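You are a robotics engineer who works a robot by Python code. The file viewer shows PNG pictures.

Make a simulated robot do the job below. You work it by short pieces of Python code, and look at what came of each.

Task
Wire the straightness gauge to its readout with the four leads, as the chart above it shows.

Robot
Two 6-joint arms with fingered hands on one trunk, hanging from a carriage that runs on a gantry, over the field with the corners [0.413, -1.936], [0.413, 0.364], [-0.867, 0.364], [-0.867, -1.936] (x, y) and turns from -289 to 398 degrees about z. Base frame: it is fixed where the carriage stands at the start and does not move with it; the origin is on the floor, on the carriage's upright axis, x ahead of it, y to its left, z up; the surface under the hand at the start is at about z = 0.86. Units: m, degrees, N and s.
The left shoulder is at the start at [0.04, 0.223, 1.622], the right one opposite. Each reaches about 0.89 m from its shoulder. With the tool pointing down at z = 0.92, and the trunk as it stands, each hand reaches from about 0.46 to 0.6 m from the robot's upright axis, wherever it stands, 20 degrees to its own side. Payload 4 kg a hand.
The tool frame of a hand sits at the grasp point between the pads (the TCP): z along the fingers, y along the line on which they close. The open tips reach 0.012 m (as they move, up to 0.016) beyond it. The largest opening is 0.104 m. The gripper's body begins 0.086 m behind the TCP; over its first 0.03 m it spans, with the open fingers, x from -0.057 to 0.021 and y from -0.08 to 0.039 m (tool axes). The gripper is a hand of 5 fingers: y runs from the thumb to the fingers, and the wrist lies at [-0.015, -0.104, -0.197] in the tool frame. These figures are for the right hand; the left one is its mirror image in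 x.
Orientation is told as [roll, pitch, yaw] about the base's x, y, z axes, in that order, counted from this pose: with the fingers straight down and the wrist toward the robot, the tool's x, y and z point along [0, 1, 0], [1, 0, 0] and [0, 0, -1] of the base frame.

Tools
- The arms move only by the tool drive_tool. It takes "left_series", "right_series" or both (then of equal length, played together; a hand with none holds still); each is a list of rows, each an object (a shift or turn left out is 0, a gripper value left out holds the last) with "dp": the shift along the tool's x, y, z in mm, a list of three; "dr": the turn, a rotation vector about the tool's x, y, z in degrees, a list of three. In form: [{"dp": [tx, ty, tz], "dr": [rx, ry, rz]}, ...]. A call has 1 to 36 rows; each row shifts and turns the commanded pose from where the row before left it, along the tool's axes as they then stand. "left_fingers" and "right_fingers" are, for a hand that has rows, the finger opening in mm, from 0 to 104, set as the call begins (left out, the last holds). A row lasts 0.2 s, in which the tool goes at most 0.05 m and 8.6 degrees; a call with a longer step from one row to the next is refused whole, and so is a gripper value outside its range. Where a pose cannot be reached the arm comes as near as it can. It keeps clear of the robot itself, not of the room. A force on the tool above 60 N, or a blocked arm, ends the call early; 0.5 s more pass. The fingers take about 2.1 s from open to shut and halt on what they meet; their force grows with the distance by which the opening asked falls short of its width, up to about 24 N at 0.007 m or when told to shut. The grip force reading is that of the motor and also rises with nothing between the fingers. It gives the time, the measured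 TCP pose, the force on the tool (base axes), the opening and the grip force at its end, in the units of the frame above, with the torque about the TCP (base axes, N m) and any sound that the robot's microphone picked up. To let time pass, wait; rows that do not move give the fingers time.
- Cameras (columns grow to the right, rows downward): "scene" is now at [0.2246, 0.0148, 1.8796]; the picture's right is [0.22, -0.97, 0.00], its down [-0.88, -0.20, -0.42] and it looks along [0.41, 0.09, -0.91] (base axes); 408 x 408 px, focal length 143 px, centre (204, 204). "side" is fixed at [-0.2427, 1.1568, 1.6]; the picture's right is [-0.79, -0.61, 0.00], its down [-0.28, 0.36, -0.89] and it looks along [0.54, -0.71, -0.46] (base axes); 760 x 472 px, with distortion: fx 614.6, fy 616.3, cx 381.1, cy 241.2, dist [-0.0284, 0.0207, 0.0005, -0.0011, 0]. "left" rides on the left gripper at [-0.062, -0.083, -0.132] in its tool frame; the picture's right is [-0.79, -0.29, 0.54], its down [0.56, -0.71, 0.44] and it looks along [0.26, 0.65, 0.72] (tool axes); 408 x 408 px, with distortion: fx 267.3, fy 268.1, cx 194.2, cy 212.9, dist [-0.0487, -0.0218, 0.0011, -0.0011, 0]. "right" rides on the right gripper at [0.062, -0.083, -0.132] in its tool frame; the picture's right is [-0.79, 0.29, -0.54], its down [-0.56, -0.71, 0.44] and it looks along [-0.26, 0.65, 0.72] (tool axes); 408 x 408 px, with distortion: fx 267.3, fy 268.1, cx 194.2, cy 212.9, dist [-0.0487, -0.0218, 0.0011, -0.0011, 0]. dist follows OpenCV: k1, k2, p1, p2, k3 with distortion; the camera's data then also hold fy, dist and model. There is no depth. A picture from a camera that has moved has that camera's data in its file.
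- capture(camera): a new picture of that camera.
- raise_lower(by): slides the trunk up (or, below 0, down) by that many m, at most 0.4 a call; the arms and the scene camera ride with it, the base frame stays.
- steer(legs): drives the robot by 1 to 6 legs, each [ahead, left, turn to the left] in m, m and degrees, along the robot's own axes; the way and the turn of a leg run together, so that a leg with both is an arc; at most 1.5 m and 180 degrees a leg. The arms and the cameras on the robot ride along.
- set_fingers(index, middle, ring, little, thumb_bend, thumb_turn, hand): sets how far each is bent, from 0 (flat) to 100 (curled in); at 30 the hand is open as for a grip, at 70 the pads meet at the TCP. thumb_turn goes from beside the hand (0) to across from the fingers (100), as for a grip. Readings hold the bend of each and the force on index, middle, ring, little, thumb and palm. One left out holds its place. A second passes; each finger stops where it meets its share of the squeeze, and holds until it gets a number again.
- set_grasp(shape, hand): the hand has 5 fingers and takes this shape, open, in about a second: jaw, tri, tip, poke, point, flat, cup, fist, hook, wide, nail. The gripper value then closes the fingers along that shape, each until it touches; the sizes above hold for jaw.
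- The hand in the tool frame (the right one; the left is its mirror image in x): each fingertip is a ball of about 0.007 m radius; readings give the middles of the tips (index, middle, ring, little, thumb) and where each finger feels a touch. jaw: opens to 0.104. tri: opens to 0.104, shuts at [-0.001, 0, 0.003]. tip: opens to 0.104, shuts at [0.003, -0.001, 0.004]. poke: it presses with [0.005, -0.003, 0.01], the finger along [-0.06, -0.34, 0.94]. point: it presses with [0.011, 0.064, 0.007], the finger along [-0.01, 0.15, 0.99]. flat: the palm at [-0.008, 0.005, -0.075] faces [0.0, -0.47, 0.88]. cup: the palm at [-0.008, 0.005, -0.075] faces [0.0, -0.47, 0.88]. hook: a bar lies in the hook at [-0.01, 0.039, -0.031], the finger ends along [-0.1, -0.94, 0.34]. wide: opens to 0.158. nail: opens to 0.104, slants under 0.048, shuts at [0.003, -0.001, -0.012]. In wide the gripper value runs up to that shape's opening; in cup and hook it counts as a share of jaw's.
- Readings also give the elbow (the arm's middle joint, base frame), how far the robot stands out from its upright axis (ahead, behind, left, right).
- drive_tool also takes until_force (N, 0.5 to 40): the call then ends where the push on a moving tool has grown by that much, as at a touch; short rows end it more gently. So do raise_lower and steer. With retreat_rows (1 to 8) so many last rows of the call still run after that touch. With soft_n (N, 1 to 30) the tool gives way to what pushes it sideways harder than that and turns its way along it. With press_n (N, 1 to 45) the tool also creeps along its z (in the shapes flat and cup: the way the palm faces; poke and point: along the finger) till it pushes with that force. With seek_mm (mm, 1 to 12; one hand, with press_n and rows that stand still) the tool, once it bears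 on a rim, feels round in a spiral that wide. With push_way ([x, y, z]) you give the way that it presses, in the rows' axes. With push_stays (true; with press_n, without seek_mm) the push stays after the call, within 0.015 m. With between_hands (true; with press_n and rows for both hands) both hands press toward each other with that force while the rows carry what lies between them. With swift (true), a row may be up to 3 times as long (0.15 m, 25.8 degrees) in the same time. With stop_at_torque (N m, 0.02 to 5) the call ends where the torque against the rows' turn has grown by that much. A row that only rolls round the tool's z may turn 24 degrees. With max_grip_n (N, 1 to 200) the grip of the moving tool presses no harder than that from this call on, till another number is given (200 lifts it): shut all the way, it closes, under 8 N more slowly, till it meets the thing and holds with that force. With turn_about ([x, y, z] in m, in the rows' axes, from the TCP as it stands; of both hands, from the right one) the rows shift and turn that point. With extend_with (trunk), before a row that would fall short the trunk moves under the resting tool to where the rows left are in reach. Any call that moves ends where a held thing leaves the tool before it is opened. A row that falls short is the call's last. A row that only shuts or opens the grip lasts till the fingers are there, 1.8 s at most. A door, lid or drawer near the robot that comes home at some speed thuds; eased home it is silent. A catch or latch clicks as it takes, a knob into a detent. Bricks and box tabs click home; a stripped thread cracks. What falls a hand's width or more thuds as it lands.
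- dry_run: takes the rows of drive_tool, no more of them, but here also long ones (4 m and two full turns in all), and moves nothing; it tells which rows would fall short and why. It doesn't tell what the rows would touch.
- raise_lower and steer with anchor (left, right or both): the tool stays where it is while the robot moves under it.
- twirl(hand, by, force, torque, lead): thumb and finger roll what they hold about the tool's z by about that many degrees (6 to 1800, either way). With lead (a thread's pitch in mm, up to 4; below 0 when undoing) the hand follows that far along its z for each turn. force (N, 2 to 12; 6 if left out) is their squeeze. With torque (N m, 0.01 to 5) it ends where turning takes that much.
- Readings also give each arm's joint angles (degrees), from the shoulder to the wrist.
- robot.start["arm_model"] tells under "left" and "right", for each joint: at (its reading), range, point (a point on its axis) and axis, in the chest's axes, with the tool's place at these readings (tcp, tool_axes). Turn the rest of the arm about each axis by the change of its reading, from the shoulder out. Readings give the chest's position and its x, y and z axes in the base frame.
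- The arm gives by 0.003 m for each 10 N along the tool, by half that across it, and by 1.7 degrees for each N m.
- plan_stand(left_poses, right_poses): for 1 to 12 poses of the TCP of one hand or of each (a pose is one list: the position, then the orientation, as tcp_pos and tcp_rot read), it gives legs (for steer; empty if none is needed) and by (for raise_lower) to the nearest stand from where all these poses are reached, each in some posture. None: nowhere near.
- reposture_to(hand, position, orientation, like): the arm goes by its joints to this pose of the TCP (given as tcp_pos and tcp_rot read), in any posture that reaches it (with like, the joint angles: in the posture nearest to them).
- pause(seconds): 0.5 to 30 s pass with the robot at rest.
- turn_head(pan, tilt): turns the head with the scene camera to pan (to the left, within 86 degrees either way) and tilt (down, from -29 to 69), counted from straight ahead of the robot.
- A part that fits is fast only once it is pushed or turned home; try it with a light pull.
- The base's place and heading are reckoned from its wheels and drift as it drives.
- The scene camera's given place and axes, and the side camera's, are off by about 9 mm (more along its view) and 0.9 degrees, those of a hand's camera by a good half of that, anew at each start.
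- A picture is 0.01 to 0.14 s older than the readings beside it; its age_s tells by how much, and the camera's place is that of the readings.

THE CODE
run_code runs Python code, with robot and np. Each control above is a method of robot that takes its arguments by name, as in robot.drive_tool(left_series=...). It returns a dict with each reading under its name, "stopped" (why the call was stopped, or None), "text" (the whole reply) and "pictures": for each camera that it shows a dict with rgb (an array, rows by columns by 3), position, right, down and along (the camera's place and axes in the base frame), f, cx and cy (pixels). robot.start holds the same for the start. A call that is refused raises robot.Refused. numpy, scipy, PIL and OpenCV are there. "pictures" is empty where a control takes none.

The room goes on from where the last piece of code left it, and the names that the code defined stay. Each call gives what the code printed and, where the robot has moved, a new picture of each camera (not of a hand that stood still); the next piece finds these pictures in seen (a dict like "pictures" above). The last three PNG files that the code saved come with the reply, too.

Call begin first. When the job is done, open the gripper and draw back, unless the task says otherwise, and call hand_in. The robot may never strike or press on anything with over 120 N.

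Request:
begin()

```text
The code runs in /workdir/runs/start0.
clock: 0.0
left_tcp_pos: [0.3963, 0.4415, 1.1763]
left_tcp_rot: [0.0, 0.0, -0.1]
left_ft_force: [0.5, -0.4, 0.1]
left_wrist_torque: [0.01, 0.0, -0.01]
left_opening: 0.1038
left_grasp_force: 0.1
left_shape: jaw
left_bend: [30.0, 30.0, 30.0, 30.0, 30.0, 98.0]
left_finger forces: [0.0, 0.0, 0.0, 0.0, 0.1, 0.0]
left_fingertips: [[-0.0112, 0.058, 0.0029], [0.01, 0.0594, 0.0037], [0.0311, 0.0589, -0.0003], [0.0555, 0.0549, -0.0181], [0.0004, -0.0589, 0.0013]]
left_joint angles: [-25.2, 51.3, 0.0, 117.3, 28.7, -49.3, 28.2]
left_elbow: [-0.0232, 0.4941, 1.413]
right_tcp_pos: [0.6217, -0.0217, 1.1163]
right_tcp_rot: [0.0, 0.1, 0.0]
right_ft_force: [0.2, -0.1, 1.3]
right_wrist_torque: [0.02, 0.01, 0.02]
right_opening: 0.1036
right_grasp_force: 0.0
right_shape: jaw
right_bend: [30.0, 30.0, 30.0, 30.0, 30.0, 98.0]
right_finger forces: [0.0, 0.1, 0.0, 0.0, 0.0, 0.0]
right_fingertips: [[0.0112, 0.0576, 0.0023], [-0.01, 0.0587, 0.004], [-0.0311, 0.0591, -0.0004], [-0.055, 0.0547, -0.0175], [-0.0006, -0.0597, 0.0023]]
right_joint angles: [26.8, -14.3, 0.0, 64.4, 162.7, 55.1, -172.5]
right_elbow: [0.2177, -0.1386, 1.3402]
trunk travel left (down, up): [-0.795, 0.005]
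robot x, y, heading: [-0.0023, -0.0028, -0.2]
stands out: [0.698, 0.094, 0.571, 0.29]
chest position: [-0.0005, 0.0003, 1.6224]
chest axes: [[1.0, 0.0, 0.0], [0.0, 1.0, 0.0], [0.0, 0.0, 1.0]]
head pan, tilt: [12.9, 64.9]
at 0 s; pictures: scene, right, left, side
```

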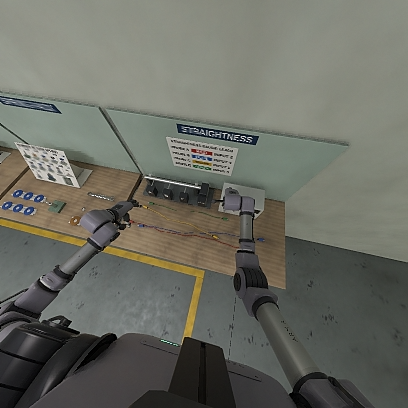

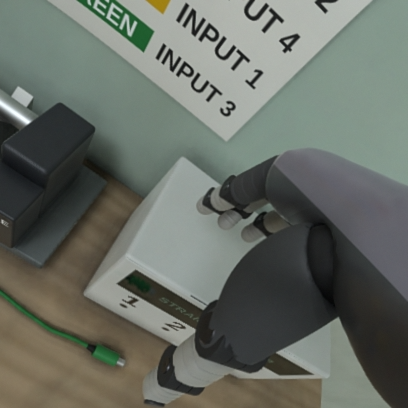

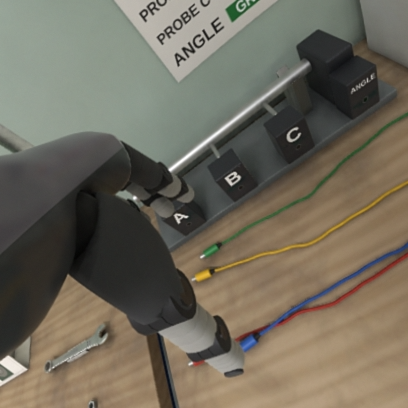

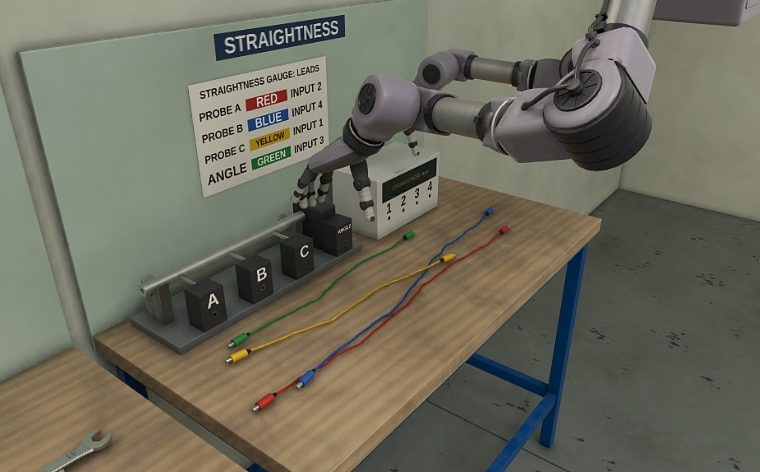

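```python
import numpy as np, cv2, json
from PIL import Image
s=robot.start
print(s.keys())
for k,p in s['pictures'].items():
    print(k,{a:(b if a!='rgb' else b.shape) for a,b in p.items()})
print(json.dumps(s['arm_model'],default=lambda x:np.array(x).tolist()))
def up(img,name,box=None,sc=3):
    im=Image.fromarray(img)
    if box: im=im.crop(box)
    im=im.resize((int(im.width*sc),int(im.height*sc)),Image.LANCZOS); im.save(name)
up(s['pictures']['side']['rgb'],'a.png',(100,130,560,440),3)
up(s['pictures']['scene']['rgb'],'b.png',(100,110,310,300),5)
up(s['pictures']['left']['rgb'],'c.png',None,2.5)
```

```text
dict_keys(['stopped', 'text', 'clock', 'left_tcp_pos', 'left_tcp_rot', 'left_ft_force', 'left_wrist_torque', 'left_opening', 'left_grasp_force', 'left_shape', 'left_bend', 'left_finger forces', 'left_fingertips', 'left_joint angles', 'left_elbow', 'right_tcp_pos', 'right_tcp_rot', 'right_ft_force', 'right_wrist_torque', 'right_opening', 'right_grasp_force', 'right_shape', 'right_bend', 'right_finger forces', 'right_fingertips', 'right_joint angles', 'right_elbow', 'trunk travel left (down, up)', 'robot x, y, heading', 'stands out', 'chest position', 'chest axes', 'head pan, tilt', 'pictures', 'arm_model'])
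scene {'position': array([0.2246, 0.0148, 1.8796]), 'right': array([ 0.2234, -0.9747,  0.    ]), 'down': array([-0.8827, -0.2023, -0.4241]), 'along': array([ 0.4134,  0.0947, -0.9056]), 'f': 142.8, 'cx': 204.0, 'cy': 204.0, 'age_s': 0.049, 'rgb': (408, 408, 3)}
right {'position': array([0.5405, 0.0406, 1.2484]), 'right': array([ 0.2895, -0.7887,  0.5425]), 'down': array([-0.7058, -0.5587, -0.4355]), 'along': array([ 0.6465, -0.2568, -0.7184]), 'f': 267.3, 'cx': 194.2, 'cy': 212.9, 'fy': 268.1, 'dist': array([-0.0487, -0.0218,  0.0011, -0.0011,  0.    ]), 'model': 'radial', 'age_s': 0.04, 'rgb': (408, 408, 3)}
left {'position': array([0.3124, 0.38  , 1.3101]), 'right': array([-0.2886, -0.7884, -0.5432]), 'down': array([-0.7065,  0.5583, -0.435 ]), 'along': array([ 0.6462,  0.2582, -0.7181]), 'f': 267.3, 'cx': 194.2, 'cy': 212.9, 'fy': 268.1, 'dist': array([-0.0487, -0.0218,  0.0011, -0.0011,  0.    ]), 'model': 'radial', 'age_s': 0.031, 'rgb': (408, 408, 3)}
side {'position': array([-0.2427,  1.1568,  1.6   ]), 'right': array([-0.7929, -0.6094,  0.    ]), 'down': array([-0.2773,  0.3607, -0.8905]), 'along': array([ 0.5427, -0.706 , -0.455 ]), 'f': 614.6, 'cx': 381.1, 'cy': 241.2, 'fy': 616.3, 'dist': array([-0.0284,  0.0207,  0.0005, -0.0011,  0.    ]), 'model': 'radial', 'age_s': 0.077, 'rgb': (472, 760, 3)}
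{"left": {"at": [-25.22, 51.28, 0.0, 117.29, 28.68, -49.27, 28.17], "range": [[-66.0, 170.0], [-23.0, 147.0], [0.0, 0.0], [2.0, 144.0], [-164.0, 164.0], [-115.0, 115.0], [-172.0, 172.0]], "point": [[0.04, 0.1523, 0.0], [0.04, 0.223, 0.0], [0.0125, 0.3035, -0.0584], [-0.0243, 0.4915, -0.2076], [0.0726, 0.4771, -0.2405], [0.2907, 0.4571, -0.2478], [0.3238, 0.4571, -0.2917]], "axis": [[0.0, -1.0, 0.0], [0.9047, 0.0, -0.4261], [0.0, 0.0, 0.0], [-0.3324, -0.6256, -0.7058], [-0.9262, 0.3577, 0.1191], [-0.377, -0.8815, -0.2841], [-0.6018, 0.0, 0.7986]], "slides": [false, false, false, false, false, false, false], "tcp": [0.3952, 0.4421, -0.445], "tool_axes": [[0.0, 1.0, 0.0], [1.0, 0.0, 0.0], [0.0, 0.0, -1.0]]}, "right": {"at": [26.77, -14.32, 0.0, 64.35, 162.71, 55.06, -172.46], "range": [[-66.0, 170.0], [-23.0, 147.0], [0.0, 0.0], [2.0, 144.0], [-164.0, 164.0], [-115.0, 115.0], [-172.0, 172.0]], "point": [[0.04, -0.1524, 0.0], [0.04, -0.223, 0.0], [0.0851, -0.1975, -0.0893], [0.2172, -0.1379, -0.284], [0.3157, -0.1206, -0.3104], [0.5178, -0.036, -0.3087], [0.5509, -0.0361, -0.3526]], "axis": [[0.0, -1.0, 0.0], [-0.8928, 0.0, -0.4504], [0.0, 0.0, 0.0], [0.1114, -0.9689, -0.2208], [0.9938, 0.107, 0.0316], [-0.1043, 0.9914, -0.0789], [0.6018, -0.0003, -0.7987]], "slides": [false, false, false, false, false, false, false], "tcp": [0.6223, -0.0211, -0.506], "tool_axes": [[0.0006, 1.0, 0.0001], [1.0, -0.0006, -0.0001], [-0.0001, 0.0001, -1.0]]}}
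at 0 s; pictures: a.png, b.png, c.png
```

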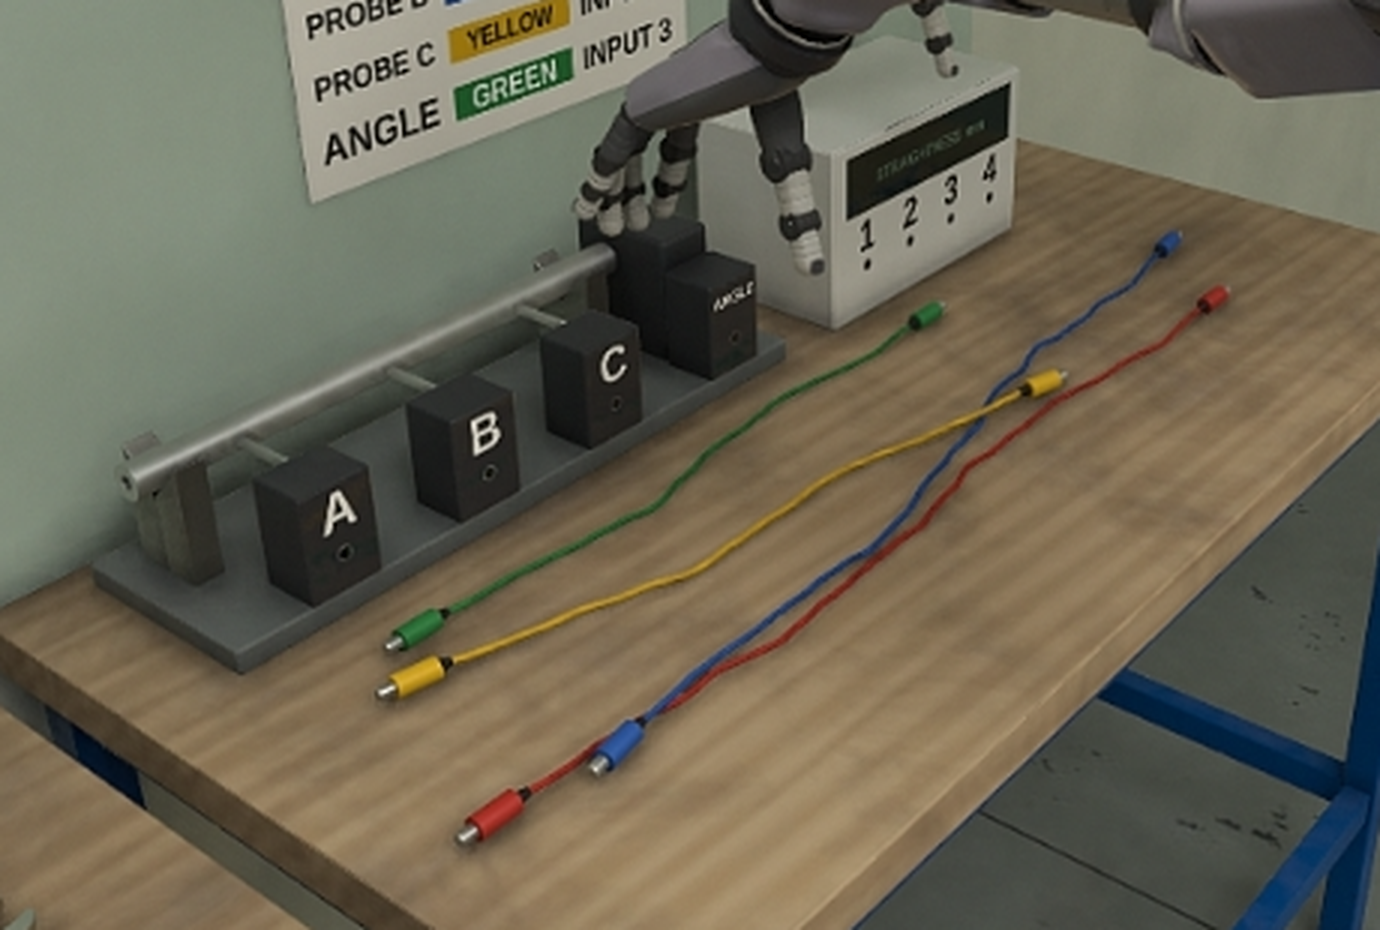

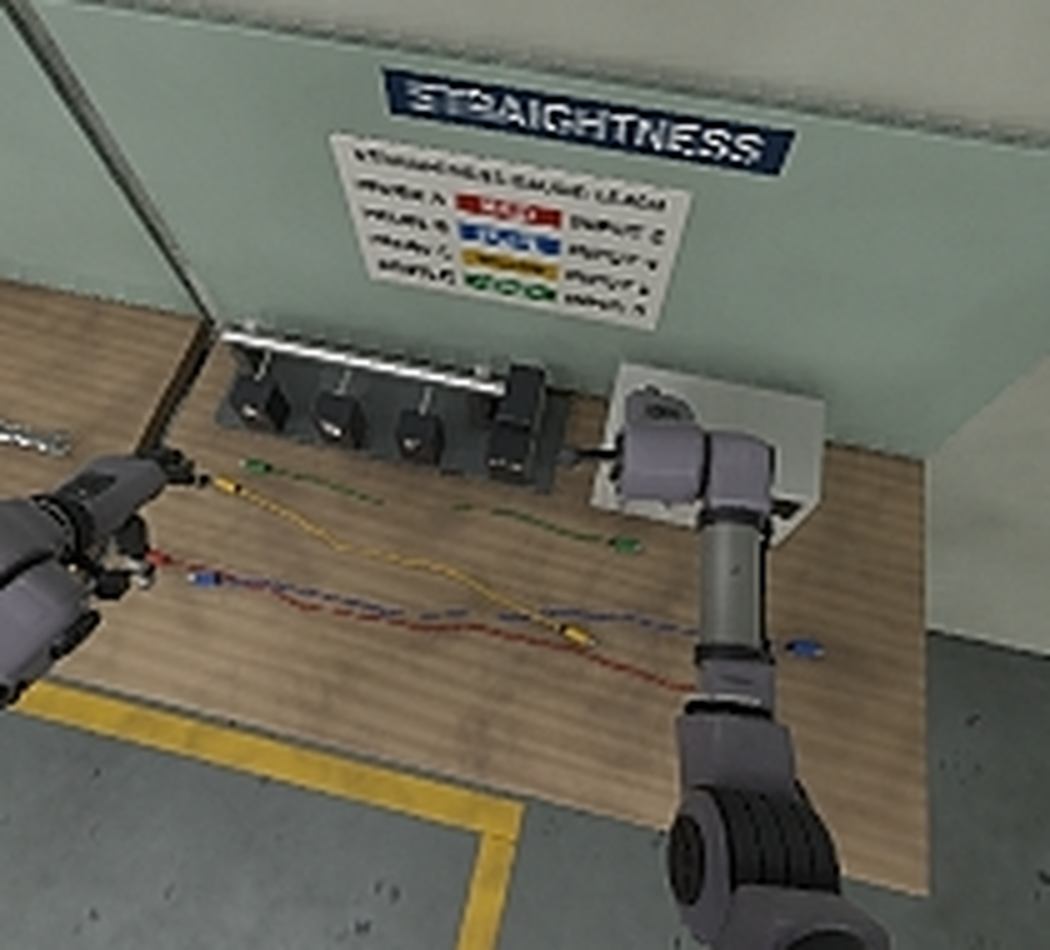

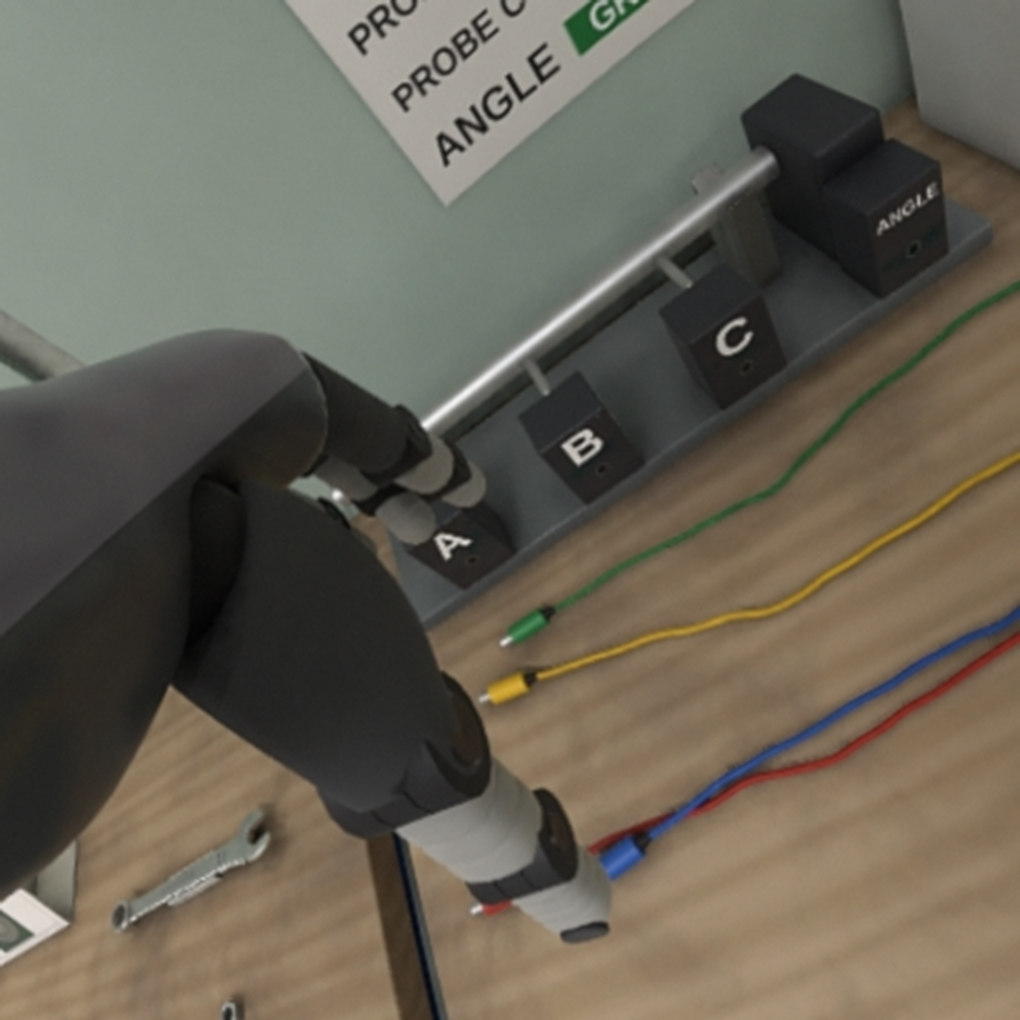

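```python
from scipy.spatial.transform import Rotation as Rot
np.set_printoptions(precision=4,suppress=True,linewidth=160)
def Kd(p):
    K=np.array([[p['f'],0,p['cx']],[0,p.get('fy',p['f']),p['cy']],[0,0,1.]])
    return K,np.array(p.get('dist',np.zeros(5)),float)
def camR(p):
    R=np.array([p['right'],p['down'],p['along']]).T
    u,_,v=np.linalg.svd(R); return u@v
def ray(p,uv):
    K,d=Kd(p)
    x=cv2.undistortPoints(np.array([[uv]],float),K,d)[0,0]
    v=camR(p)@np.array([x[0],x[1],1]); return np.array(p['position'],float),v/np.linalg.norm(v)
def onz(p,uv,z):
    o,v=ray(p,uv); return o+v*(z-o[2])/v[2]
def onx(p,uv,x):
    o,v=ray(p,uv); return o+v*(x-o[0])/v[0]
def proj(p,P):
    K,d=Kd(p); P=np.atleast_2d(P).astype(float)
    Pc=(P-p['position'])@camR(p)
    return cv2.projectPoints(Pc,np.zeros(3),np.zeros(3),K,d)[0][:,0]
def tri(obs):
    A=np.zeros((3,3));b=np.zeros(3);rs=[]
    for p,uv in obs:
        o,v=ray(p,uv);M=np.eye(3)-np.outer(v,v);A+=M;b+=M@o;rs.append((o,M))
    P=np.linalg.solve(A,b)
    return P,[float(np.linalg.norm(M@(P-o))) for o,M in rs]
P0=s['pictures']
S=lambda x,y:(100+x/3-0.33,130+y/3-0.33)
L=lambda x,y:(x/2.5-0.3,y/2.5-0.3)
for n,a,b in [('A',(344,552),(472,560)),('B',(489,473),(601,468)),('C',(616,404),(745,368)),('ANG',(735,337),(912,248)),('gtip',(390,646),(503,642)),('ytip',(381,694),(482,699)),('rtip',(464,838),(474,910)),('bback',(642,721),(642,843))]:
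    print(n,tri([(P0['side'],S(*a)),(P0['left'],L(*b))]))
for n,a,b in [('1',(867,264),(124.5,306)),('2',(910,241),(166,329)),('gtip2',(943,306),(123,363))]:
    print(n,tri([(P0['side'],S(*a)),(P0['right'],b)]))
for n,a in [('g1',(390,646)),('g1b',(443,614)),('y1',(381,694)),('y1b',(447,662)),('r1',(464,838)),('r1b',(524,795)),('b1',(595,768)),('b1b',(642,721)),('g2',(943,306)),('g2b',(912,323)),('y2',(1066,374)),('y2b',(1024,390)),('b2',(1180,234)),('b2b',(1158,252)),('r2',(1229,290)),('r2b',(1201,307))]:
    print(n,onz(P0['side'],S(*a),0.867))
up(s['pictures']['right']['rgb'],'c.png',None,2.5)
up(s['pictures']['side']['rgb'],'a.png',(180,40,340,210),5)
```

```text
A (array([0.6537, 0.543 , 0.9108]), [0.0021415886841851836, 0.0021415886841851975])
B (array([0.6529, 0.4143, 0.9115]), [0.00326142439998232, 0.0032614243999822923])
C (array([0.6499, 0.2873, 0.913 ]), [0.0038838849280093814, 0.003883884928009221])
ANG (array([0.6494, 0.1495, 0.9147]), [0.0047542022447375635, 0.004754202244737648])
gtip (array([0.5964, 0.559 , 0.8697]), [0.003174085834602669, 0.0031740858346026805])
ytip (array([0.5633, 0.5942, 0.8678]), [0.002960483008147911, 0.002960483008147786])
rtip (array([0.4237, 0.6515, 0.8674]), [0.003509856594543605, 0.003509856594543553])
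bback (array([0.4116, 0.5169, 0.8713]), [0.004123753737954478, 0.004123753737954418])
1 (array([ 0.6508, -0.0413,  0.9068]), [0.0014763904160946997, 0.0014763904160948014])
2 (array([ 0.6503, -0.1062,  0.9064]), [0.001341903261599683, 0.0013419032615996094])
gtip2 (array([ 0.5975, -0.0836,  0.8649]), [0.0005208491261964281, 0.0005208491261966323])
g1 [0.5949 0.5574 0.867 ]
g1b [0.5944 0.5121 0.867 ]
y1 [0.5601 0.594  0.867 ]
y1b [0.5521 0.5461 0.867 ]
r1 [0.4198 0.6509 0.867 ]
r1b [0.4192 0.6046 0.867 ]
b1 [0.403  0.5619 0.867 ]
b1b [0.4108 0.5125 0.867 ]
g2 [ 0.5955 -0.0796  0.867 ]
g2b [ 0.5978 -0.035   0.867 ]
y2 [ 0.4399 -0.0366  0.867 ]
y2b [0.4528 0.0084 0.867 ]
b2 [ 0.5025 -0.3524  0.867 ]
b2b [ 0.4989 -0.3017  0.867 ]
r2 [ 0.4061 -0.2673  0.867 ]
r2b [ 0.4098 -0.2199  0.867 ]
at 0 s; pictures: c.png, a.png
```

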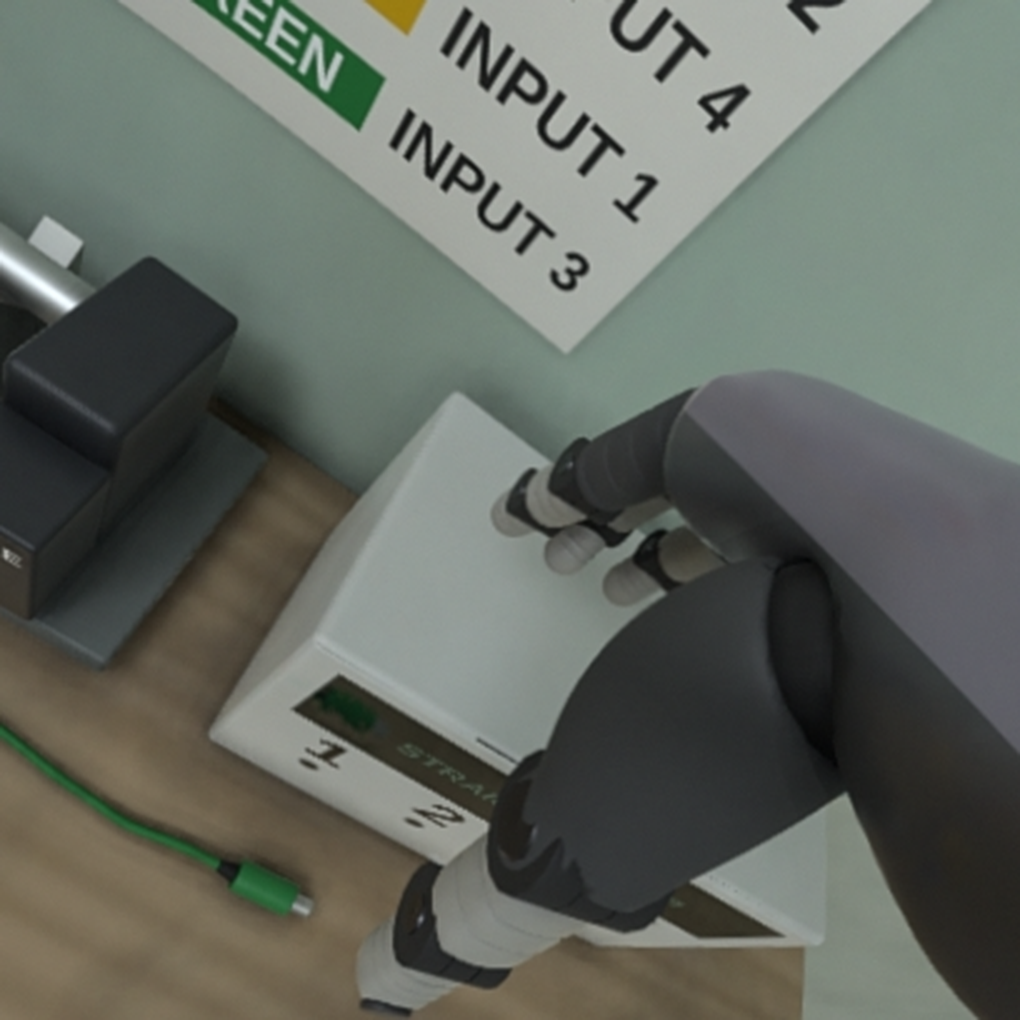

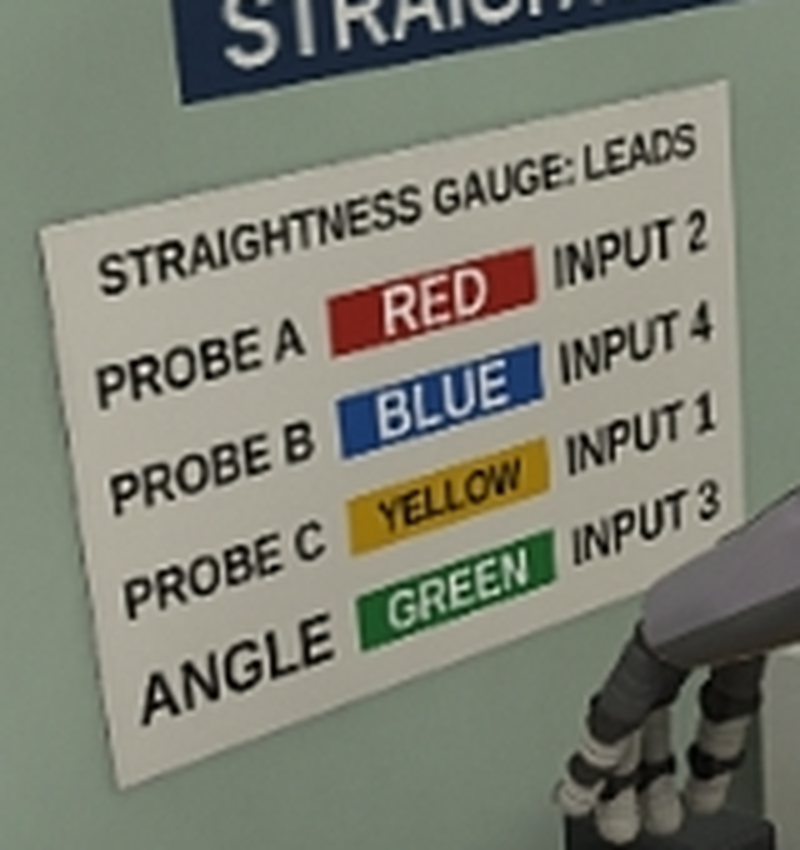

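```python
import time
R0=np.array([[0,1,0],[1,0,0],[0,0,-1.]]).T
def rpy2R(r): return Rot.from_euler('xyz',r,degrees=True).as_matrix()@R0
def R2rpy(R): return Rot.from_matrix(R@R0.T).as_euler('xyz',degrees=True)
def rv(v): return Rot.from_rotvec(np.radians(np.array(v,float))).as_matrix()
st=dict(s)
LOG=[]
def upd(r):
    global st
    st={**st,**r}
    if r.get('stopped'): print('STOPPED:',r['stopped'])
    return r
def pose(h,r=None):
    r=r or st
    return np.array(r[h+'_tcp_pos'],float),rpy2R(r[h+'_tcp_rot'])
def rows_between(p,R,p2,R2,step=0.03,astep=6,n=None):
    w=Rot.from_matrix(R.T@R2).as_rotvec()
    if n is None: n=max(1,int(np.ceil(max(np.linalg.norm(p2-p)/step,np.degrees(np.linalg.norm(w))/astep))))
    out=[];Rc=R
    for i in range(n):
        out.append({'dp':(Rc.T@(p2-p)/n*1000).tolist(),'dr':(np.degrees(w)/n).tolist()})
        Rc=Rc@Rot.from_rotvec(w/n).as_matrix()
    return out
def path_rows(h,wps,step=0.03,astep=6):
    p,R=pose(h);rows=[]
    for p2,R2 in wps:
        p2=p if p2 is None else np.array(p2,float); R2=R if R2 is None else R2
        rows+=rows_between(p,R,p2,R2,step,astep);p,R=p2,R2
    return rows
def go(h,wps,step=0.03,astep=6,fingers=None,**kw):
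    rows=path_rows(h,wps,step,astep)
    for i in range(0,len(rows),36):
        a={h+'_series':rows[i:i+36]}
        if fingers is not None: a[h+'_fingers']=fingers
        r=upd(robot.drive_tool(**a,**kw))
        if r['stopped']: break
    return r
def grip(h,mm,n=1,**kw):
    return upd(robot.drive_tool(**{h+'_series':[{'dp':[0,0,0]}]*n,h+'_fingers':mm},**kw))
def show(h):
    print(h,*[f"{k}={st.get(h+'_'+k)}" for k in ['tcp_pos','tcp_rot','ft_force','wrist_torque','opening','grasp_force','finger forces','joint angles']])
AM={h:{k:np.array(v,float) for k,v in s['arm_model'][h].items()} for h in ['left','right']}
def fk(h,q,pts=False):
    m=AM[h];R=np.eye(3);t=np.zeros(3);P=[];A=[]
    for i in range(7):
        P.append(R@m['point'][i]+t);A.append(R@m['axis'][i])
        if i==2: continue
        a=m['axis'][i]/np.linalg.norm(m['axis'][i])
        Ri=cv2.Rodrigues(a*np.radians(q[i]-m['at'][i]))[0]
        t=t+R@(m['point'][i]-Ri@m['point'][i]);R=R@Ri
    out=(R@m['tcp']+t,R@m['tool_axes'].T)
    return out+(np.array(P),np.array(A)) if pts else out
r=upd(robot.set_grasp(shape='tip',hand='right'))
print(r['text'])
for mm in (40,16):
    r=grip('right',mm); print(mm,r['right_fingertips'],r['right_bend'],r['right_opening'])
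print(r['text'])
r=upd(robot.set_grasp(shape='tri',hand='left'))
for mm in (40,16):
    r=grip('left',mm); print(mm,r['left_fingertips'],r['left_bend'],r['left_opening'])
```

```text
clock: 0.9
left_tcp_pos: [0.3963, 0.4415, 1.1763]
left_tcp_rot: [0.0, 0.0, -0.1]
left_ft_force: [0.3, 0.6, 0.1]
left_wrist_torque: [-0.04, 0.01, -0.02]
left_opening: 0.1038
left_grasp_force: 0.1
left_shape: jaw
left_bend: [30.0, 30.0, 30.0, 30.0, 30.0, 98.0]
left_finger forces: [0.0, 0.1, 0.0, 0.0, 0.0, 0.0]
left_fingertips: [[-0.0112, 0.058, 0.0029], [0.01, 0.0594, 0.0037], [0.0311, 0.0589, -0.0003], [0.0555, 0.0549, -0.0181], [0.0004, -0.0589, 0.0013]]
left_joint angles: [-25.2, 51.3, 0.0, 117.3, 28.7, -49.3, 28.2]
left_elbow: [-0.0232, 0.4941, 1.413]
right_tcp_pos: [0.6217, -0.0218, 1.1163]
right_tcp_rot: [0.0, 0.1, -0.1]
right_ft_force: [-0.5, 0.3, -0.4]
right_wrist_torque: [0.0, -0.04, 0.01]
right_opening: 0.099
right_grasp_force: 0.0
right_shape: tip
right_bend: [32.0, 90.0, 93.0, 92.0, 30.0, 98.0]
right_finger forces: [0.0, 0.0, 0.0, 0.0, 0.0, 0.0]
right_fingertips: [[0.011, 0.0569, 0.0032], [-0.0102, -0.0038, -0.0415], [-0.0261, -0.0088, -0.0535], [-0.0422, -0.01, -0.0558], [-0.0006, -0.0597, 0.0023]]
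right_joint angles: [26.8, -14.3, 0.0, 64.4, 162.7, 55.1, -172.4]
right_elbow: [0.2177, -0.1386, 1.3402]
trunk travel left (down, up): [-0.795, 0.005]
robot x, y, heading: [-0.0023, -0.0028, -0.2]
stands out: [0.688, 0.094, 0.571, 0.29]
chest position: [-0.0005, 0.0003, 1.6224]
chest axes: [[1.0, 0.0, 0.0], [0.0, 1.0, 0.0], [0.0, 0.0, 1.0]]
head pan, tilt: [12.9, 64.9]
40 [[0.0081, 0.0228, 0.0032], [-0.0097, -0.0037, -0.0483], [-0.0266, -0.0073, -0.055], [-0.0417, -0.0094, -0.0617], [0.0004, -0.0253, 0.0029]] [58.0, 94.0, 96.0, 96.0, 56.0, 100.0] 0.0378
16 [[0.006, 0.0112, 0.0029], [-0.0102, -0.0041, -0.047], [-0.0266, -0.0073, -0.055], [-0.0418, -0.0102, -0.0614], [0.0004, -0.0136, 0.0019]] [68.0, 93.0, 95.0, 96.0, 64.0, 100.0] 0.0158
clock: 4.3
left_tcp_pos: [0.3963, 0.4415, 1.1763]
left_tcp_rot: [0.0, 0.0, -0.1]
left_ft_force: [-0.6, 0.0, -0.4]
left_mean force: [0.01, -0.08, -0.05]
left_wrist_torque: [0.01, -0.01, 0.0]
left_opening: 0.1038
left_grasp_force: 0.0
left_shape: jaw
left_bend: [30.0, 30.0, 30.0, 30.0, 30.0, 98.0]
left_finger forces: [0.0, 0.1, 0.1, 0.1, 0.0, 0.0]
left_fingertips: [[-0.0112, 0.058, 0.0029], [0.01, 0.0594, 0.0037], [0.0311, 0.0589, -0.0003], [0.0555, 0.0549, -0.0181], [0.0004, -0.0589, 0.0013]]
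left_joint angles: [-25.2, 51.3, 0.0, 117.3, 28.7, -49.3, 28.2]
left_elbow: [-0.0232, 0.4941, 1.413]
right_tcp_pos: [0.6217, -0.0217, 1.1163]
right_tcp_rot: [0.0, 0.1, 0.0]
right_ft_force: [-0.7, -0.6, -0.7]
right_mean force: [-0.31, -0.01, -0.03]
right_wrist_torque: [-0.02, 0.0, 0.0]
right_opening: 0.0158
right_grasp_force: 0.1
right_shape: tip
right_bend: [68.0, 93.0, 95.0, 96.0, 64.0, 100.0]
right_finger forces: [0.0, 0.0, 0.0, 0.0, 0.0, 0.0]
right_fingertips: [[0.006, 0.0112, 0.0029], [-0.0102, -0.0041, -0.047], [-0.0266, -0.0073, -0.055], [-0.0418, -0.0102, -0.0614], [0.0004, -0.0136, 0.0019]]
right_joint angles: [26.8, -14.3, 0.0, 64.4, 162.7, 55.1, -172.5]
right_elbow: [0.2177, -0.1386, 1.3402]
right joints allow a turn about the tool's z of: [0.0, 0.0]
trunk travel left (down, up): [-0.795, 0.005]
robot x, y, heading: [-0.0023, -0.0028, -0.2]
stands out: [0.664, 0.094, 0.571, 0.29]
chest position: [-0.0005, 0.0003, 1.6224]
chest axes: [[1.0, 0.0, 0.0], [0.0, 1.0, 0.0], [0.0, 0.0, 1.0]]
head pan, tilt: [12.9, 64.9]
40 [[-0.0077, 0.0269, 0.0042], [0.0097, 0.028, 0.0045], [0.0259, -0.0064, -0.054], [0.0419, -0.0101, -0.0617], [-0.0002, -0.0277, 0.0024]] [54.0, 54.0, 95.0, 96.0, 55.0, 100.0] 0.04
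16 [[-0.0064, 0.0118, 0.0022], [0.0101, 0.0118, 0.0032], [0.0261, -0.0071, -0.0554], [0.0417, -0.0096, -0.0625], [-0.0015, -0.0086, 0.0008]] [67.0, 67.0, 96.0, 97.0, 63.0, 100.0] 0.0145
at 8 s; pictures: scene, right, left, side
```

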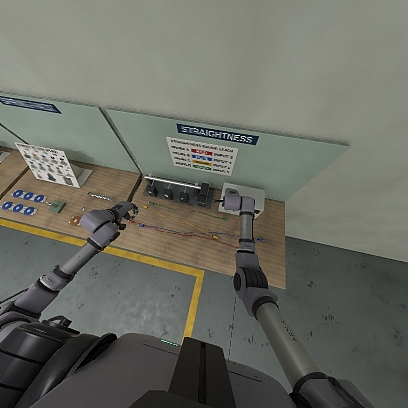

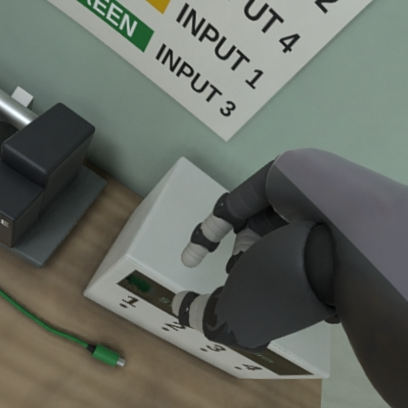

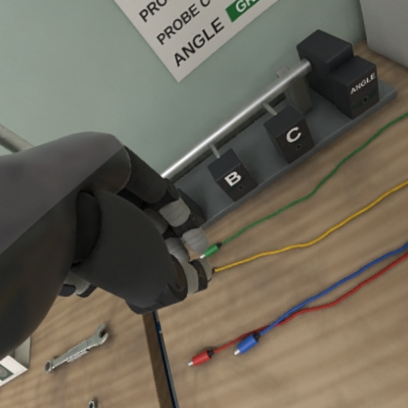

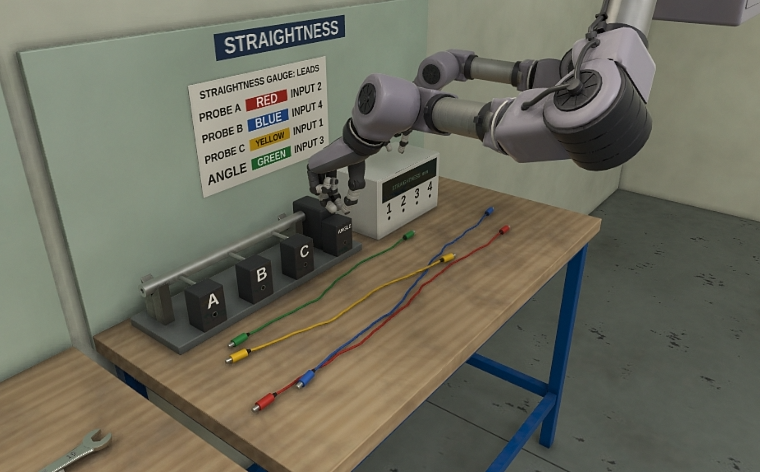

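```python
IDX=[0,1,3,4,5,6]
def ik(h,p,R,q0,it=60):
    q=np.array(q0,float);rg=AM[h]['range']
    for k in range(it):
        pp,RR,P,A=fk(h,q,True)
        e=np.r_[p-pp,0.3*cv2.Rodrigues(R@RR.T)[0].ravel()]
        if np.linalg.norm(e)<2e-4: return q,True
        J=np.array([np.r_[np.cross(A[i],pp-P[i]),0.3*A[i]] for i in IDX]).T
        dq=J.T@np.linalg.solve(J@J.T+1e-4*np.eye(6),e)
        m=np.abs(dq).max()
        if m>0.35: dq*=0.35/m
        q[IDX]+=np.degrees(dq); q=np.clip(q,rg[:,0],rg[:,1])
    return q,False
def margin(h,q):
    rg=AM[h]['range'];return min(min(q[i]-rg[i,0],rg[i,1]-q[i]) for i in IDX)
def Rz(a): return rv([0,0,a])
def ikb(h,p,R,stand,q0):
    x,y,hd,z=stand;Rc=Rz(hd)
    return ik(h,Rc.T@(np.array(p)-[x,y,z]),Rc.T@R,q0)
def Rg(h,az,tilt=15,roll=0):
    # pin azimuth az (deg); tilt leans fingers toward the pin; roll about pin axis
    a=np.array([np.cos(np.radians(az)),np.sin(np.radians(az)),0]);dn=np.array([0,0,-1.])
    t=np.radians(tilt)
    z=np.sin(t)*a+np.cos(t)*dn; x=np.cos(t)*a-np.sin(t)*dn
    if h=='left': x=-x
    R=np.array([x,np.cross(z,x),z]).T
    return rv(a*roll)@R
print(R2rpy(Rg('right',90)),R2rpy(Rg('right',0)),R2rpy(Rg('left',-90)),R2rpy(Rg('left',0)))
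qn={'left':np.array([0,30,0,90,20,-45,10.]),'right':np.array([0,30,0,90,-20,-45,-10.])}
for h in qn:
    print(h,fk(h,qn[h])[0],R2rpy(fk(h,qn[h])[1]))
print(ikb('right',[0.6217,-0.0217,1.1163],R0,(0,0,0,1.6224),[26.8,-14.3,0,64.4,-17,-55,7]))
def seq(h,poses,stand):
    q=qn[h];out=[]
    for p,R in poses:
        q,ok=ikb(h,p,R,stand,q);out.append((q.round(0),ok,round(margin(h,q))))
    return out
for stand in [(0,0.3,0,1.5),(0.1,0.3,0,1.5),(0.1,0.36,20,1.5),(0.2,0.3,0,1.5),(0.2,0.3,30,1.5),(0.1,0.36,0,1.4)]:
    print(stand)
    for o in seq('right',[([0.595,0.53,0.87],Rg('right',90)),([0.55,0.35,0.95],Rg('right',45)),([0.635,0.15,0.91],Rg('right',0)),([0.635,0.287,0.91],Rg('right',0)),([0.635,0.543,0.91],Rg('right',0))],stand): print('  ',o)
```

```text
[15.  0. -0.] [ 15.   0. -90.] [-15.   0.   0.] [-15.   0.  90.]
left [ 0.5123  0.4822 -0.4928] [ 2.9017 -8.789   6.6171]
right [ 0.5086 -0.5845 -0.4   ] [-56.4605   1.2713  10.8997]
(array([ 27.4493, -23.    ,   0.    ,  53.1554, -35.6053, -48.4481,  20.722 ]), False)
(0, 0.3, 0, 1.5)
   (array([  55.,  -23.,    0.,    2., -128.,  -20.,  145.]), False, 0)
   (array([ 15., -23.,   0.,  48., -76., -51.,  94.]), False, 0)
   (array([ 59., -17.,   0.,   2., -64., -55., 157.]), False, 0)
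   (array([ 62., -23.,   0.,   2., -64., -62., 164.]), False, 0)
   (array([ 76., -23.,   0.,   2., -64., -71., 172.]), False, 0)
(0.1, 0.3, 0, 1.5)
   (array([  40.,  -23.,    0.,    2., -119.,  -23.,  130.]), False, 0)
   (array([ -8., -23.,   0.,  73., -85., -44.,  82.]), False, 0)
   (array([ 21., -21.,   0.,  41., -64., -70., 129.]), True, 2)
   (array([ 44., -23.,   0.,   2., -68., -70., 159.]), False, 0)
   (array([ 63., -23.,   0.,   2., -65., -78., 172.]), False, 0)
(0.1, 0.36, 20, 1.5)
   (array([ 11., -23.,   0.,  48., -54., -27.,  63.]), False, 0)
   (array([-11., -23.,   0.,  88., -63., -54.,  86.]), False, 0)
   (array([  5.,  -1.,   0.,  71., -42., -80., 124.]), True, 22)
   (array([ 15., -15.,   0.,  56., -54., -82., 133.]), True, 8)
   (array([ 59., -23.,   0.,   2., -54., -71., 172.]), False, 0)
(0.2, 0.3, 0, 1.5)
   (array([ -5., -23.,   0.,  49., -80., -22.,  57.]), False, 0)
   (array([-28., -23.,   0.,  88., -96., -30.,  79.]), False, 0)
   (array([  1., -23.,   0.,  66., -71., -69., 122.]), False, 0)
   (array([  6., -23.,   0.,  50., -83., -75., 135.]), False, 0)
   (array([ 44., -23.,   0.,   2., -71., -87., 172.]), False, 0)
(0.2, 0.3, 30, 1.5)
   (array([ -2., -23.,   0.,  58., -71., -30.,  79.]), False, 0)
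   (array([-26., -23.,   0.,  95., -80., -50.,  99.]), False, 0)
   (array([-13.,  -7.,   0.,  89., -46., -86., 131.]), True, 16)
   (array([ -1., -21.,   0.,  73., -59., -87., 138.]), True, 2)
   (array([ 47., -23.,   0.,   2., -51., -82., 172.]), False, 0)
(0.1, 0.36, 0, 1.4)
   (array([  3., -23.,   0.,  74., -47., -44.,  15.]), False, 0)
   (array([ -9., -23.,   0., 100., -78., -48.,  47.]), False, 0)
   (array([ 16., -20.,   0.,  71., -59., -80., 106.]), True, 3)
   (array([ 19., -23.,   0.,  57., -72., -83., 119.]), False, 0)
   (array([ 52., -23.,   0.,   2., -63., -90., 163.]), False, 0)
at 8 s; pictures: none, as the robot has not moved
```

```python
import itertools
qn={'left':np.array([0,30,0,90,20,-45,-20.]),'right':np.array([0,30,0,90,-20,-45,20.])}
def score(h,poses,stand):
    q=qn[h];m=999;qs=[]
    for p,R in poses:
        q,ok=ikb(h,p,R,stand,q)
        if not ok: return -1,None
        m=min(m,margin(h,q),abs(q[5]));qs.append(q.round(0))
    return m,qs
t=time.time()
tests={'gL':('right',[([0.595,0.53,0.87],Rg('right',90)),([0.55,0.35,0.95],Rg('right',45)),([0.635,0.15,0.91],Rg('right',0))]),
'rL':('right',[([0.42,0.63,0.87],Rg('right',90)),([0.5,0.55,0.95],Rg('right',45)),([0.635,0.543,0.91],Rg('right',0))]),
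'gR':('left',[([0.597,-0.06,0.87],Rg('left',-90)),([0.55,-0.12,0.95],Rg('left',-45)),([0.635,-0.171,0.91],Rg('left',0))])}
for n,(h,poses) in tests.items():
    res=[]
    ys=[0.36] if h=='right' else [-0.4,-0.2,0,0.2]
    hs=[30,50,70,90,110] if h=='right' else [0,-30,-60]
    for stand in itertools.product([0.1,0.2,0.3,0.4],ys,hs,[1.35,1.45,1.55]):
        m,qs=score(h,poses,stand)
        res.append((m,stand,qs))
    res.sort(key=lambda a:-a[0])
    print(n,time.time()-t)
    for a in res[:6]: print('  ',round(a[0]),a[1],a[2])
```

```text
gL 2.057779550552368
   18 (0.1, 0.36, 50, 1.55) [array([ -2.,  -4.,   0.,  61., -47., -31.,  89.]), array([-24.,  -5.,   0.,  95., -47., -67., 115.]), array([-21.,  21.,   0.,  82., -12., -83., 153.])]
   16 (0.1, 0.36, 50, 1.45) [array([ -7.,  -7.,   0.,  88., -33., -49.,  67.]), array([-26.,  -7.,   0., 116., -45., -79., 101.]), array([-31.,  32.,   0., 106.,  -2., -99., 156.])]
   6 (0.1, 0.36, 30, 1.55) [array([ 11., -15.,   0.,  40., -63., -23.,  87.]), array([-13., -17.,   0.,  84., -59., -56., 101.]), array([ -0.,   6.,   0.,  67., -33., -78., 135.])]
   5 (0.2, 0.36, 50, 1.55) [array([-12., -13.,   0.,  68., -62., -31.,  96.]), array([-34., -18.,   0.,  98., -62., -59., 120.]), array([-32.,  12.,   0.,  92., -21., -84., 156.])]
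   -1 (0.1, 0.36, 30, 1.35) None
   -1 (0.1, 0.36, 30, 1.45) None
rL 3.939739227294922
   7 (0.1, 0.36, 70, 1.55) [array([-12., -15.,   0.,  66., -69., -44., 117.]), array([-12., -12.,   0.,  85., -52., -82., 130.]), array([ 15.,   6.,   0.,  51., -19., -96., 165.])]
   -1 (0.1, 0.36, 30, 1.35) None
   -1 (0.1, 0.36, 30, 1.45) None
   -1 (0.1, 0.36, 30, 1.55) None
   -1 (0.1, 0.36, 50, 1.35) None
   -1 (0.1, 0.36, 50, 1.45) None
gR 9.391952276229858
   13 (0.1, -0.2, -30, 1.55) [array([-16.,  12.,   0.,  77.,  -0., -23.,  43.]), array([-18., -10.,   0.,  91., -49., -55.,  98.]), array([ 16., -10.,   0.,  45., -48., -80., 146.])]
   11 (0.1, -0.4, -30, 1.55) [array([-25.,  34.,   0.,  71.,  51., -11.,  13.]), array([-35.,  21.,   0.,  97., -27., -49., 111.]), array([ -2.,   8.,   0.,  68., -31., -77., 135.])]
   10 (0.1, -0.4, 0, 1.55) [array([ 13.,  14.,   0.,  54.,  45., -35., -24.]), array([ -7.,  -4.,   0.,  85., -28., -44.,  63.]), array([ 24., -13.,   0.,  32., -60., -61., 133.])]
   10 (0.1, -0.4, -30, 1.45) [array([-43.,  46.,   0.,  89.,   7., -10.,  71.]), array([-45.,  33.,   0., 119., -18., -64., 113.]), array([ -6.,  11.,   0.,  92., -28., -94., 126.])]
   9 (0.1, 0, -60, 1.55) [array([-23.,  10.,   0.,  76., -39., -30., 102.]), array([-13.,  -9.,   0.,  87., -50., -75., 122.]), array([ 23.,  -1.,   0.,  39., -29., -90., 163.])]
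   8 (0.1, -0.2, -30, 1.45) [array([-24.,  17.,   0., 102.,   1., -40.,  47.]), array([-20., -15.,   0., 112., -46., -67.,  81.]), array([ 11., -13.,   0.,  71., -50., -94., 130.])]
at 8 s; pictures: none, as the robot has not moved
```

```python
def seeds(h):
    sg=1 if h=='left' else -1
    return [np.array([0,10,0,70,-sg*-40*-1,-70,120.]),np.array([0,20,0,80,20,-45,-20.]),np.array([0,10,0,70,140,70,-50.]),np.array([0,10,0,70,-140,70,50.]),np.array([0,10,0,70,-40,-70,120.])]
def best(h,p,R,stand):
    b=(-1,None)
    for q0 in seeds(h)[1:]:
        q,ok=ikb(h,p,R,stand,q0)
        if ok:
            m=min(margin(h,q),abs(q[5]))
            if m>b[0]: b=(m,q.round(0))
    return b
t=time.time()
for n,h,p,ys,hs in [('A','right',[0.635,0.543,0.91],[0.36],[20,35,50,65,80]),('B','right',[0.635,0.414,0.91],[0.36],[20,35,50,65]),('3','left',[0.635,-0.171,0.91],[-0.4,-0.25],[0,-20,20])]:
  for roll in (0,20,40):
    res=[]
    for stand in itertools.product([0.05,0.12,0.2,0.3],ys,hs,[1.45,1.53,1.61]):
        m,q=best(h,p,Rg(h,0,15,roll if h=='right' else -roll),stand)
        res.append((m,stand,q))
    res.sort(key=lambda a:-a[0])
    print(n,roll,round(time.time()-t))
    for a in res[:3]: print('  ',round(a[0]),a[1],a[2])
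```

```text
A 0 6
   18 (0.12, 0.36, 50, 1.53) [ 28.  -1.   0.  46. 146.  97. -32.]
   17 (0.05, 0.36, 50, 1.45) [ 33.  -6.   0.  40. -37. -98. 152.]
   14 (0.3, 0.36, 65, 1.61) [  8.  -5.   0.  57. 150.  97. -13.]
A 20 12
   22 (0.05, 0.36, 80, 1.45) [ -15.   53.    0.   87. -142.   89.   -3.]
   20 (0.05, 0.36, 50, 1.45) [ 21.  -3.   0.  67. -23. -94. 148.]
   18 (0.05, 0.36, 50, 1.53) [ 24.  -2.   0.  47. -23. -78. 154.]
A 40 18
   32 (0.05, 0.36, 80, 1.45) [ -32.   64.    0.   92. -132.   56.   10.]
   24 (0.05, 0.36, 80, 1.53) [ -23.   48.    0.   78. -140.   54.   -4.]
   23 (0.05, 0.36, 50, 1.45) [ 11.   3.   0.  84.  -5. -85. 149.]
B 0 22
   22 (0.05, 0.36, 35, 1.53) [ 30.  -1.   0.  44. 142.  88. -43.]
   22 (0.05, 0.36, 50, 1.53) [ 17.   2.   0.  51. -31. -90. 150.]
   19 (0.12, 0.36, 50, 1.53) [  8.  -4.   0.  63. -36. -94. 151.]
B 20 25
   24 (0.05, 0.36, 50, 1.53) [  6.   7.   0.  72. -14. -84. 148.]
   22 (0.12, 0.36, 50, 1.53) [ -3.   1.   0.  82. -20. -86. 150.]
   19 (0.05, 0.36, 50, 1.61) [ 13.   6.   0.  47. -17. -66. 153.]
B 40 29
   30 (0.05, 0.36, 65, 1.45) [ -31.   61.    0.   96. -134.   56.   -3.]
   25 (0.05, 0.36, 50, 1.61) [  3.  11.   0.  61.   4. -54. 147.]
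   23 (0.05, 0.36, 35, 1.45) [  9.   0.   0.  87.  -5. -85. 134.]
3 0 36
   26 (0.05, -0.4, -20, 1.45) [ 11.   3.   0.  72. -37. -85. 118.]
   26 (0.05, -0.4, -20, 1.53) [ 15.   3.   0.  52. -39. -72. 129.]
   23 (0.12, -0.4, -20, 1.61) [ 10.   0.   0.  42. -46. -62. 141.]
3 20 42
   32 (0.05, -0.4, -20, 1.53) [ 10.   9.   0.  66. -12. -71. 120.]
   31 (0.12, -0.4, -20, 1.53) [ -2.   8.   0.  81. -14. -74. 121.]
   31 (0.05, -0.4, -20, 1.61) [ 18.   8.   0.  37. -17. -51. 126.]
3 40 48
   41 (0.05, -0.4, -20, 1.53) [  7.  18.   0.  71.  17. -67. 114.]
   41 (0.12, -0.4, -20, 1.53) [ -7.  18.   0.  86.  16. -68. 119.]
   40 (0.2, -0.4, -20, 1.53) [-20.  17.   0.  98.  13. -66. 123.]
at 8 s; pictures: none, as the robot has not moved
```

```python
q,ok=ikb('right',[0.38,-0.36,1.2],R0,(0,0,0,1.6224),qn['right']);print(q,ok)
r=go('right',[([0.52,-0.08,1.18],R0)])
show('right')
r=upd(robot.reposture_to(hand='right',position=[0.38,-0.36,1.2],orientation=[0,0,0],like=q.round(1).tolist()))
show('right')
r=go('left',[([0.40,0.30,1.2],R0)])
show('left'); print(st['chest position'],st['robot x, y, heading'])
for h in ['left','right']:
    p,R=fk(h,st[h+'_joint angles']);print(p+st['chest position'],R2rpy(R))
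```

```text
[-21.2187  33.0297   0.     129.2103  18.075  -67.6961  21.8572] True
right tcp_pos=[0.6215, -0.0223, 1.1164] tcp_rot=[0.0, 0.1, 0.0] ft_force=[-0.8, 0.6, 0.0] wrist_torque=[0.0, -0.01, -0.01] opening=0.0148 grasp_force=0.1 finger forces=[0.1, 0.0, 0.0, 0.0, 0.0, 0.0] joint angles=[26.4, -14.4, 0.0, 65.0, 162.8, 55.3, -172.7]
right tcp_pos=[0.38, -0.3594, 1.1987] tcp_rot=[-0.1, -0.1, 0.2] ft_force=[-0.8, -0.2, 0.6] wrist_torque=[0.0, 0.0, 0.03] opening=0.0148 grasp_force=0.1 finger forces=[0.0, 0.0, 0.1, 0.0, 0.1, 0.1] joint angles=[-21.3, 33.5, 0.0, 129.4, 18.4, -67.5, 22.0]
left tcp_pos=[0.4002, 0.2985, 1.2013] tcp_rot=[0.0, 0.0, -0.1] ft_force=[-0.5, -0.6, 0.1] wrist_torque=[-0.02, 0.01, -0.04] opening=0.0157 grasp_force=0.1 finger forces=[0.0, 0.0, 0.0, 0.0, 0.0, 0.0] joint angles=[-11.5, 9.3, 0.0, 128.7, 6.3, -79.8, 5.9]
[-0.0003, -0.0001, 1.6211] [-0.0023, -0.0028, -0.2]
[0.3997 0.2981 1.2012] [-0.0645 -0.0835 -0.0198]
[ 0.3797 -0.3597  1.1999] [ 0.0457 -0.0884  0.2301]
at 15 s; pictures: scene, right, left, side
```

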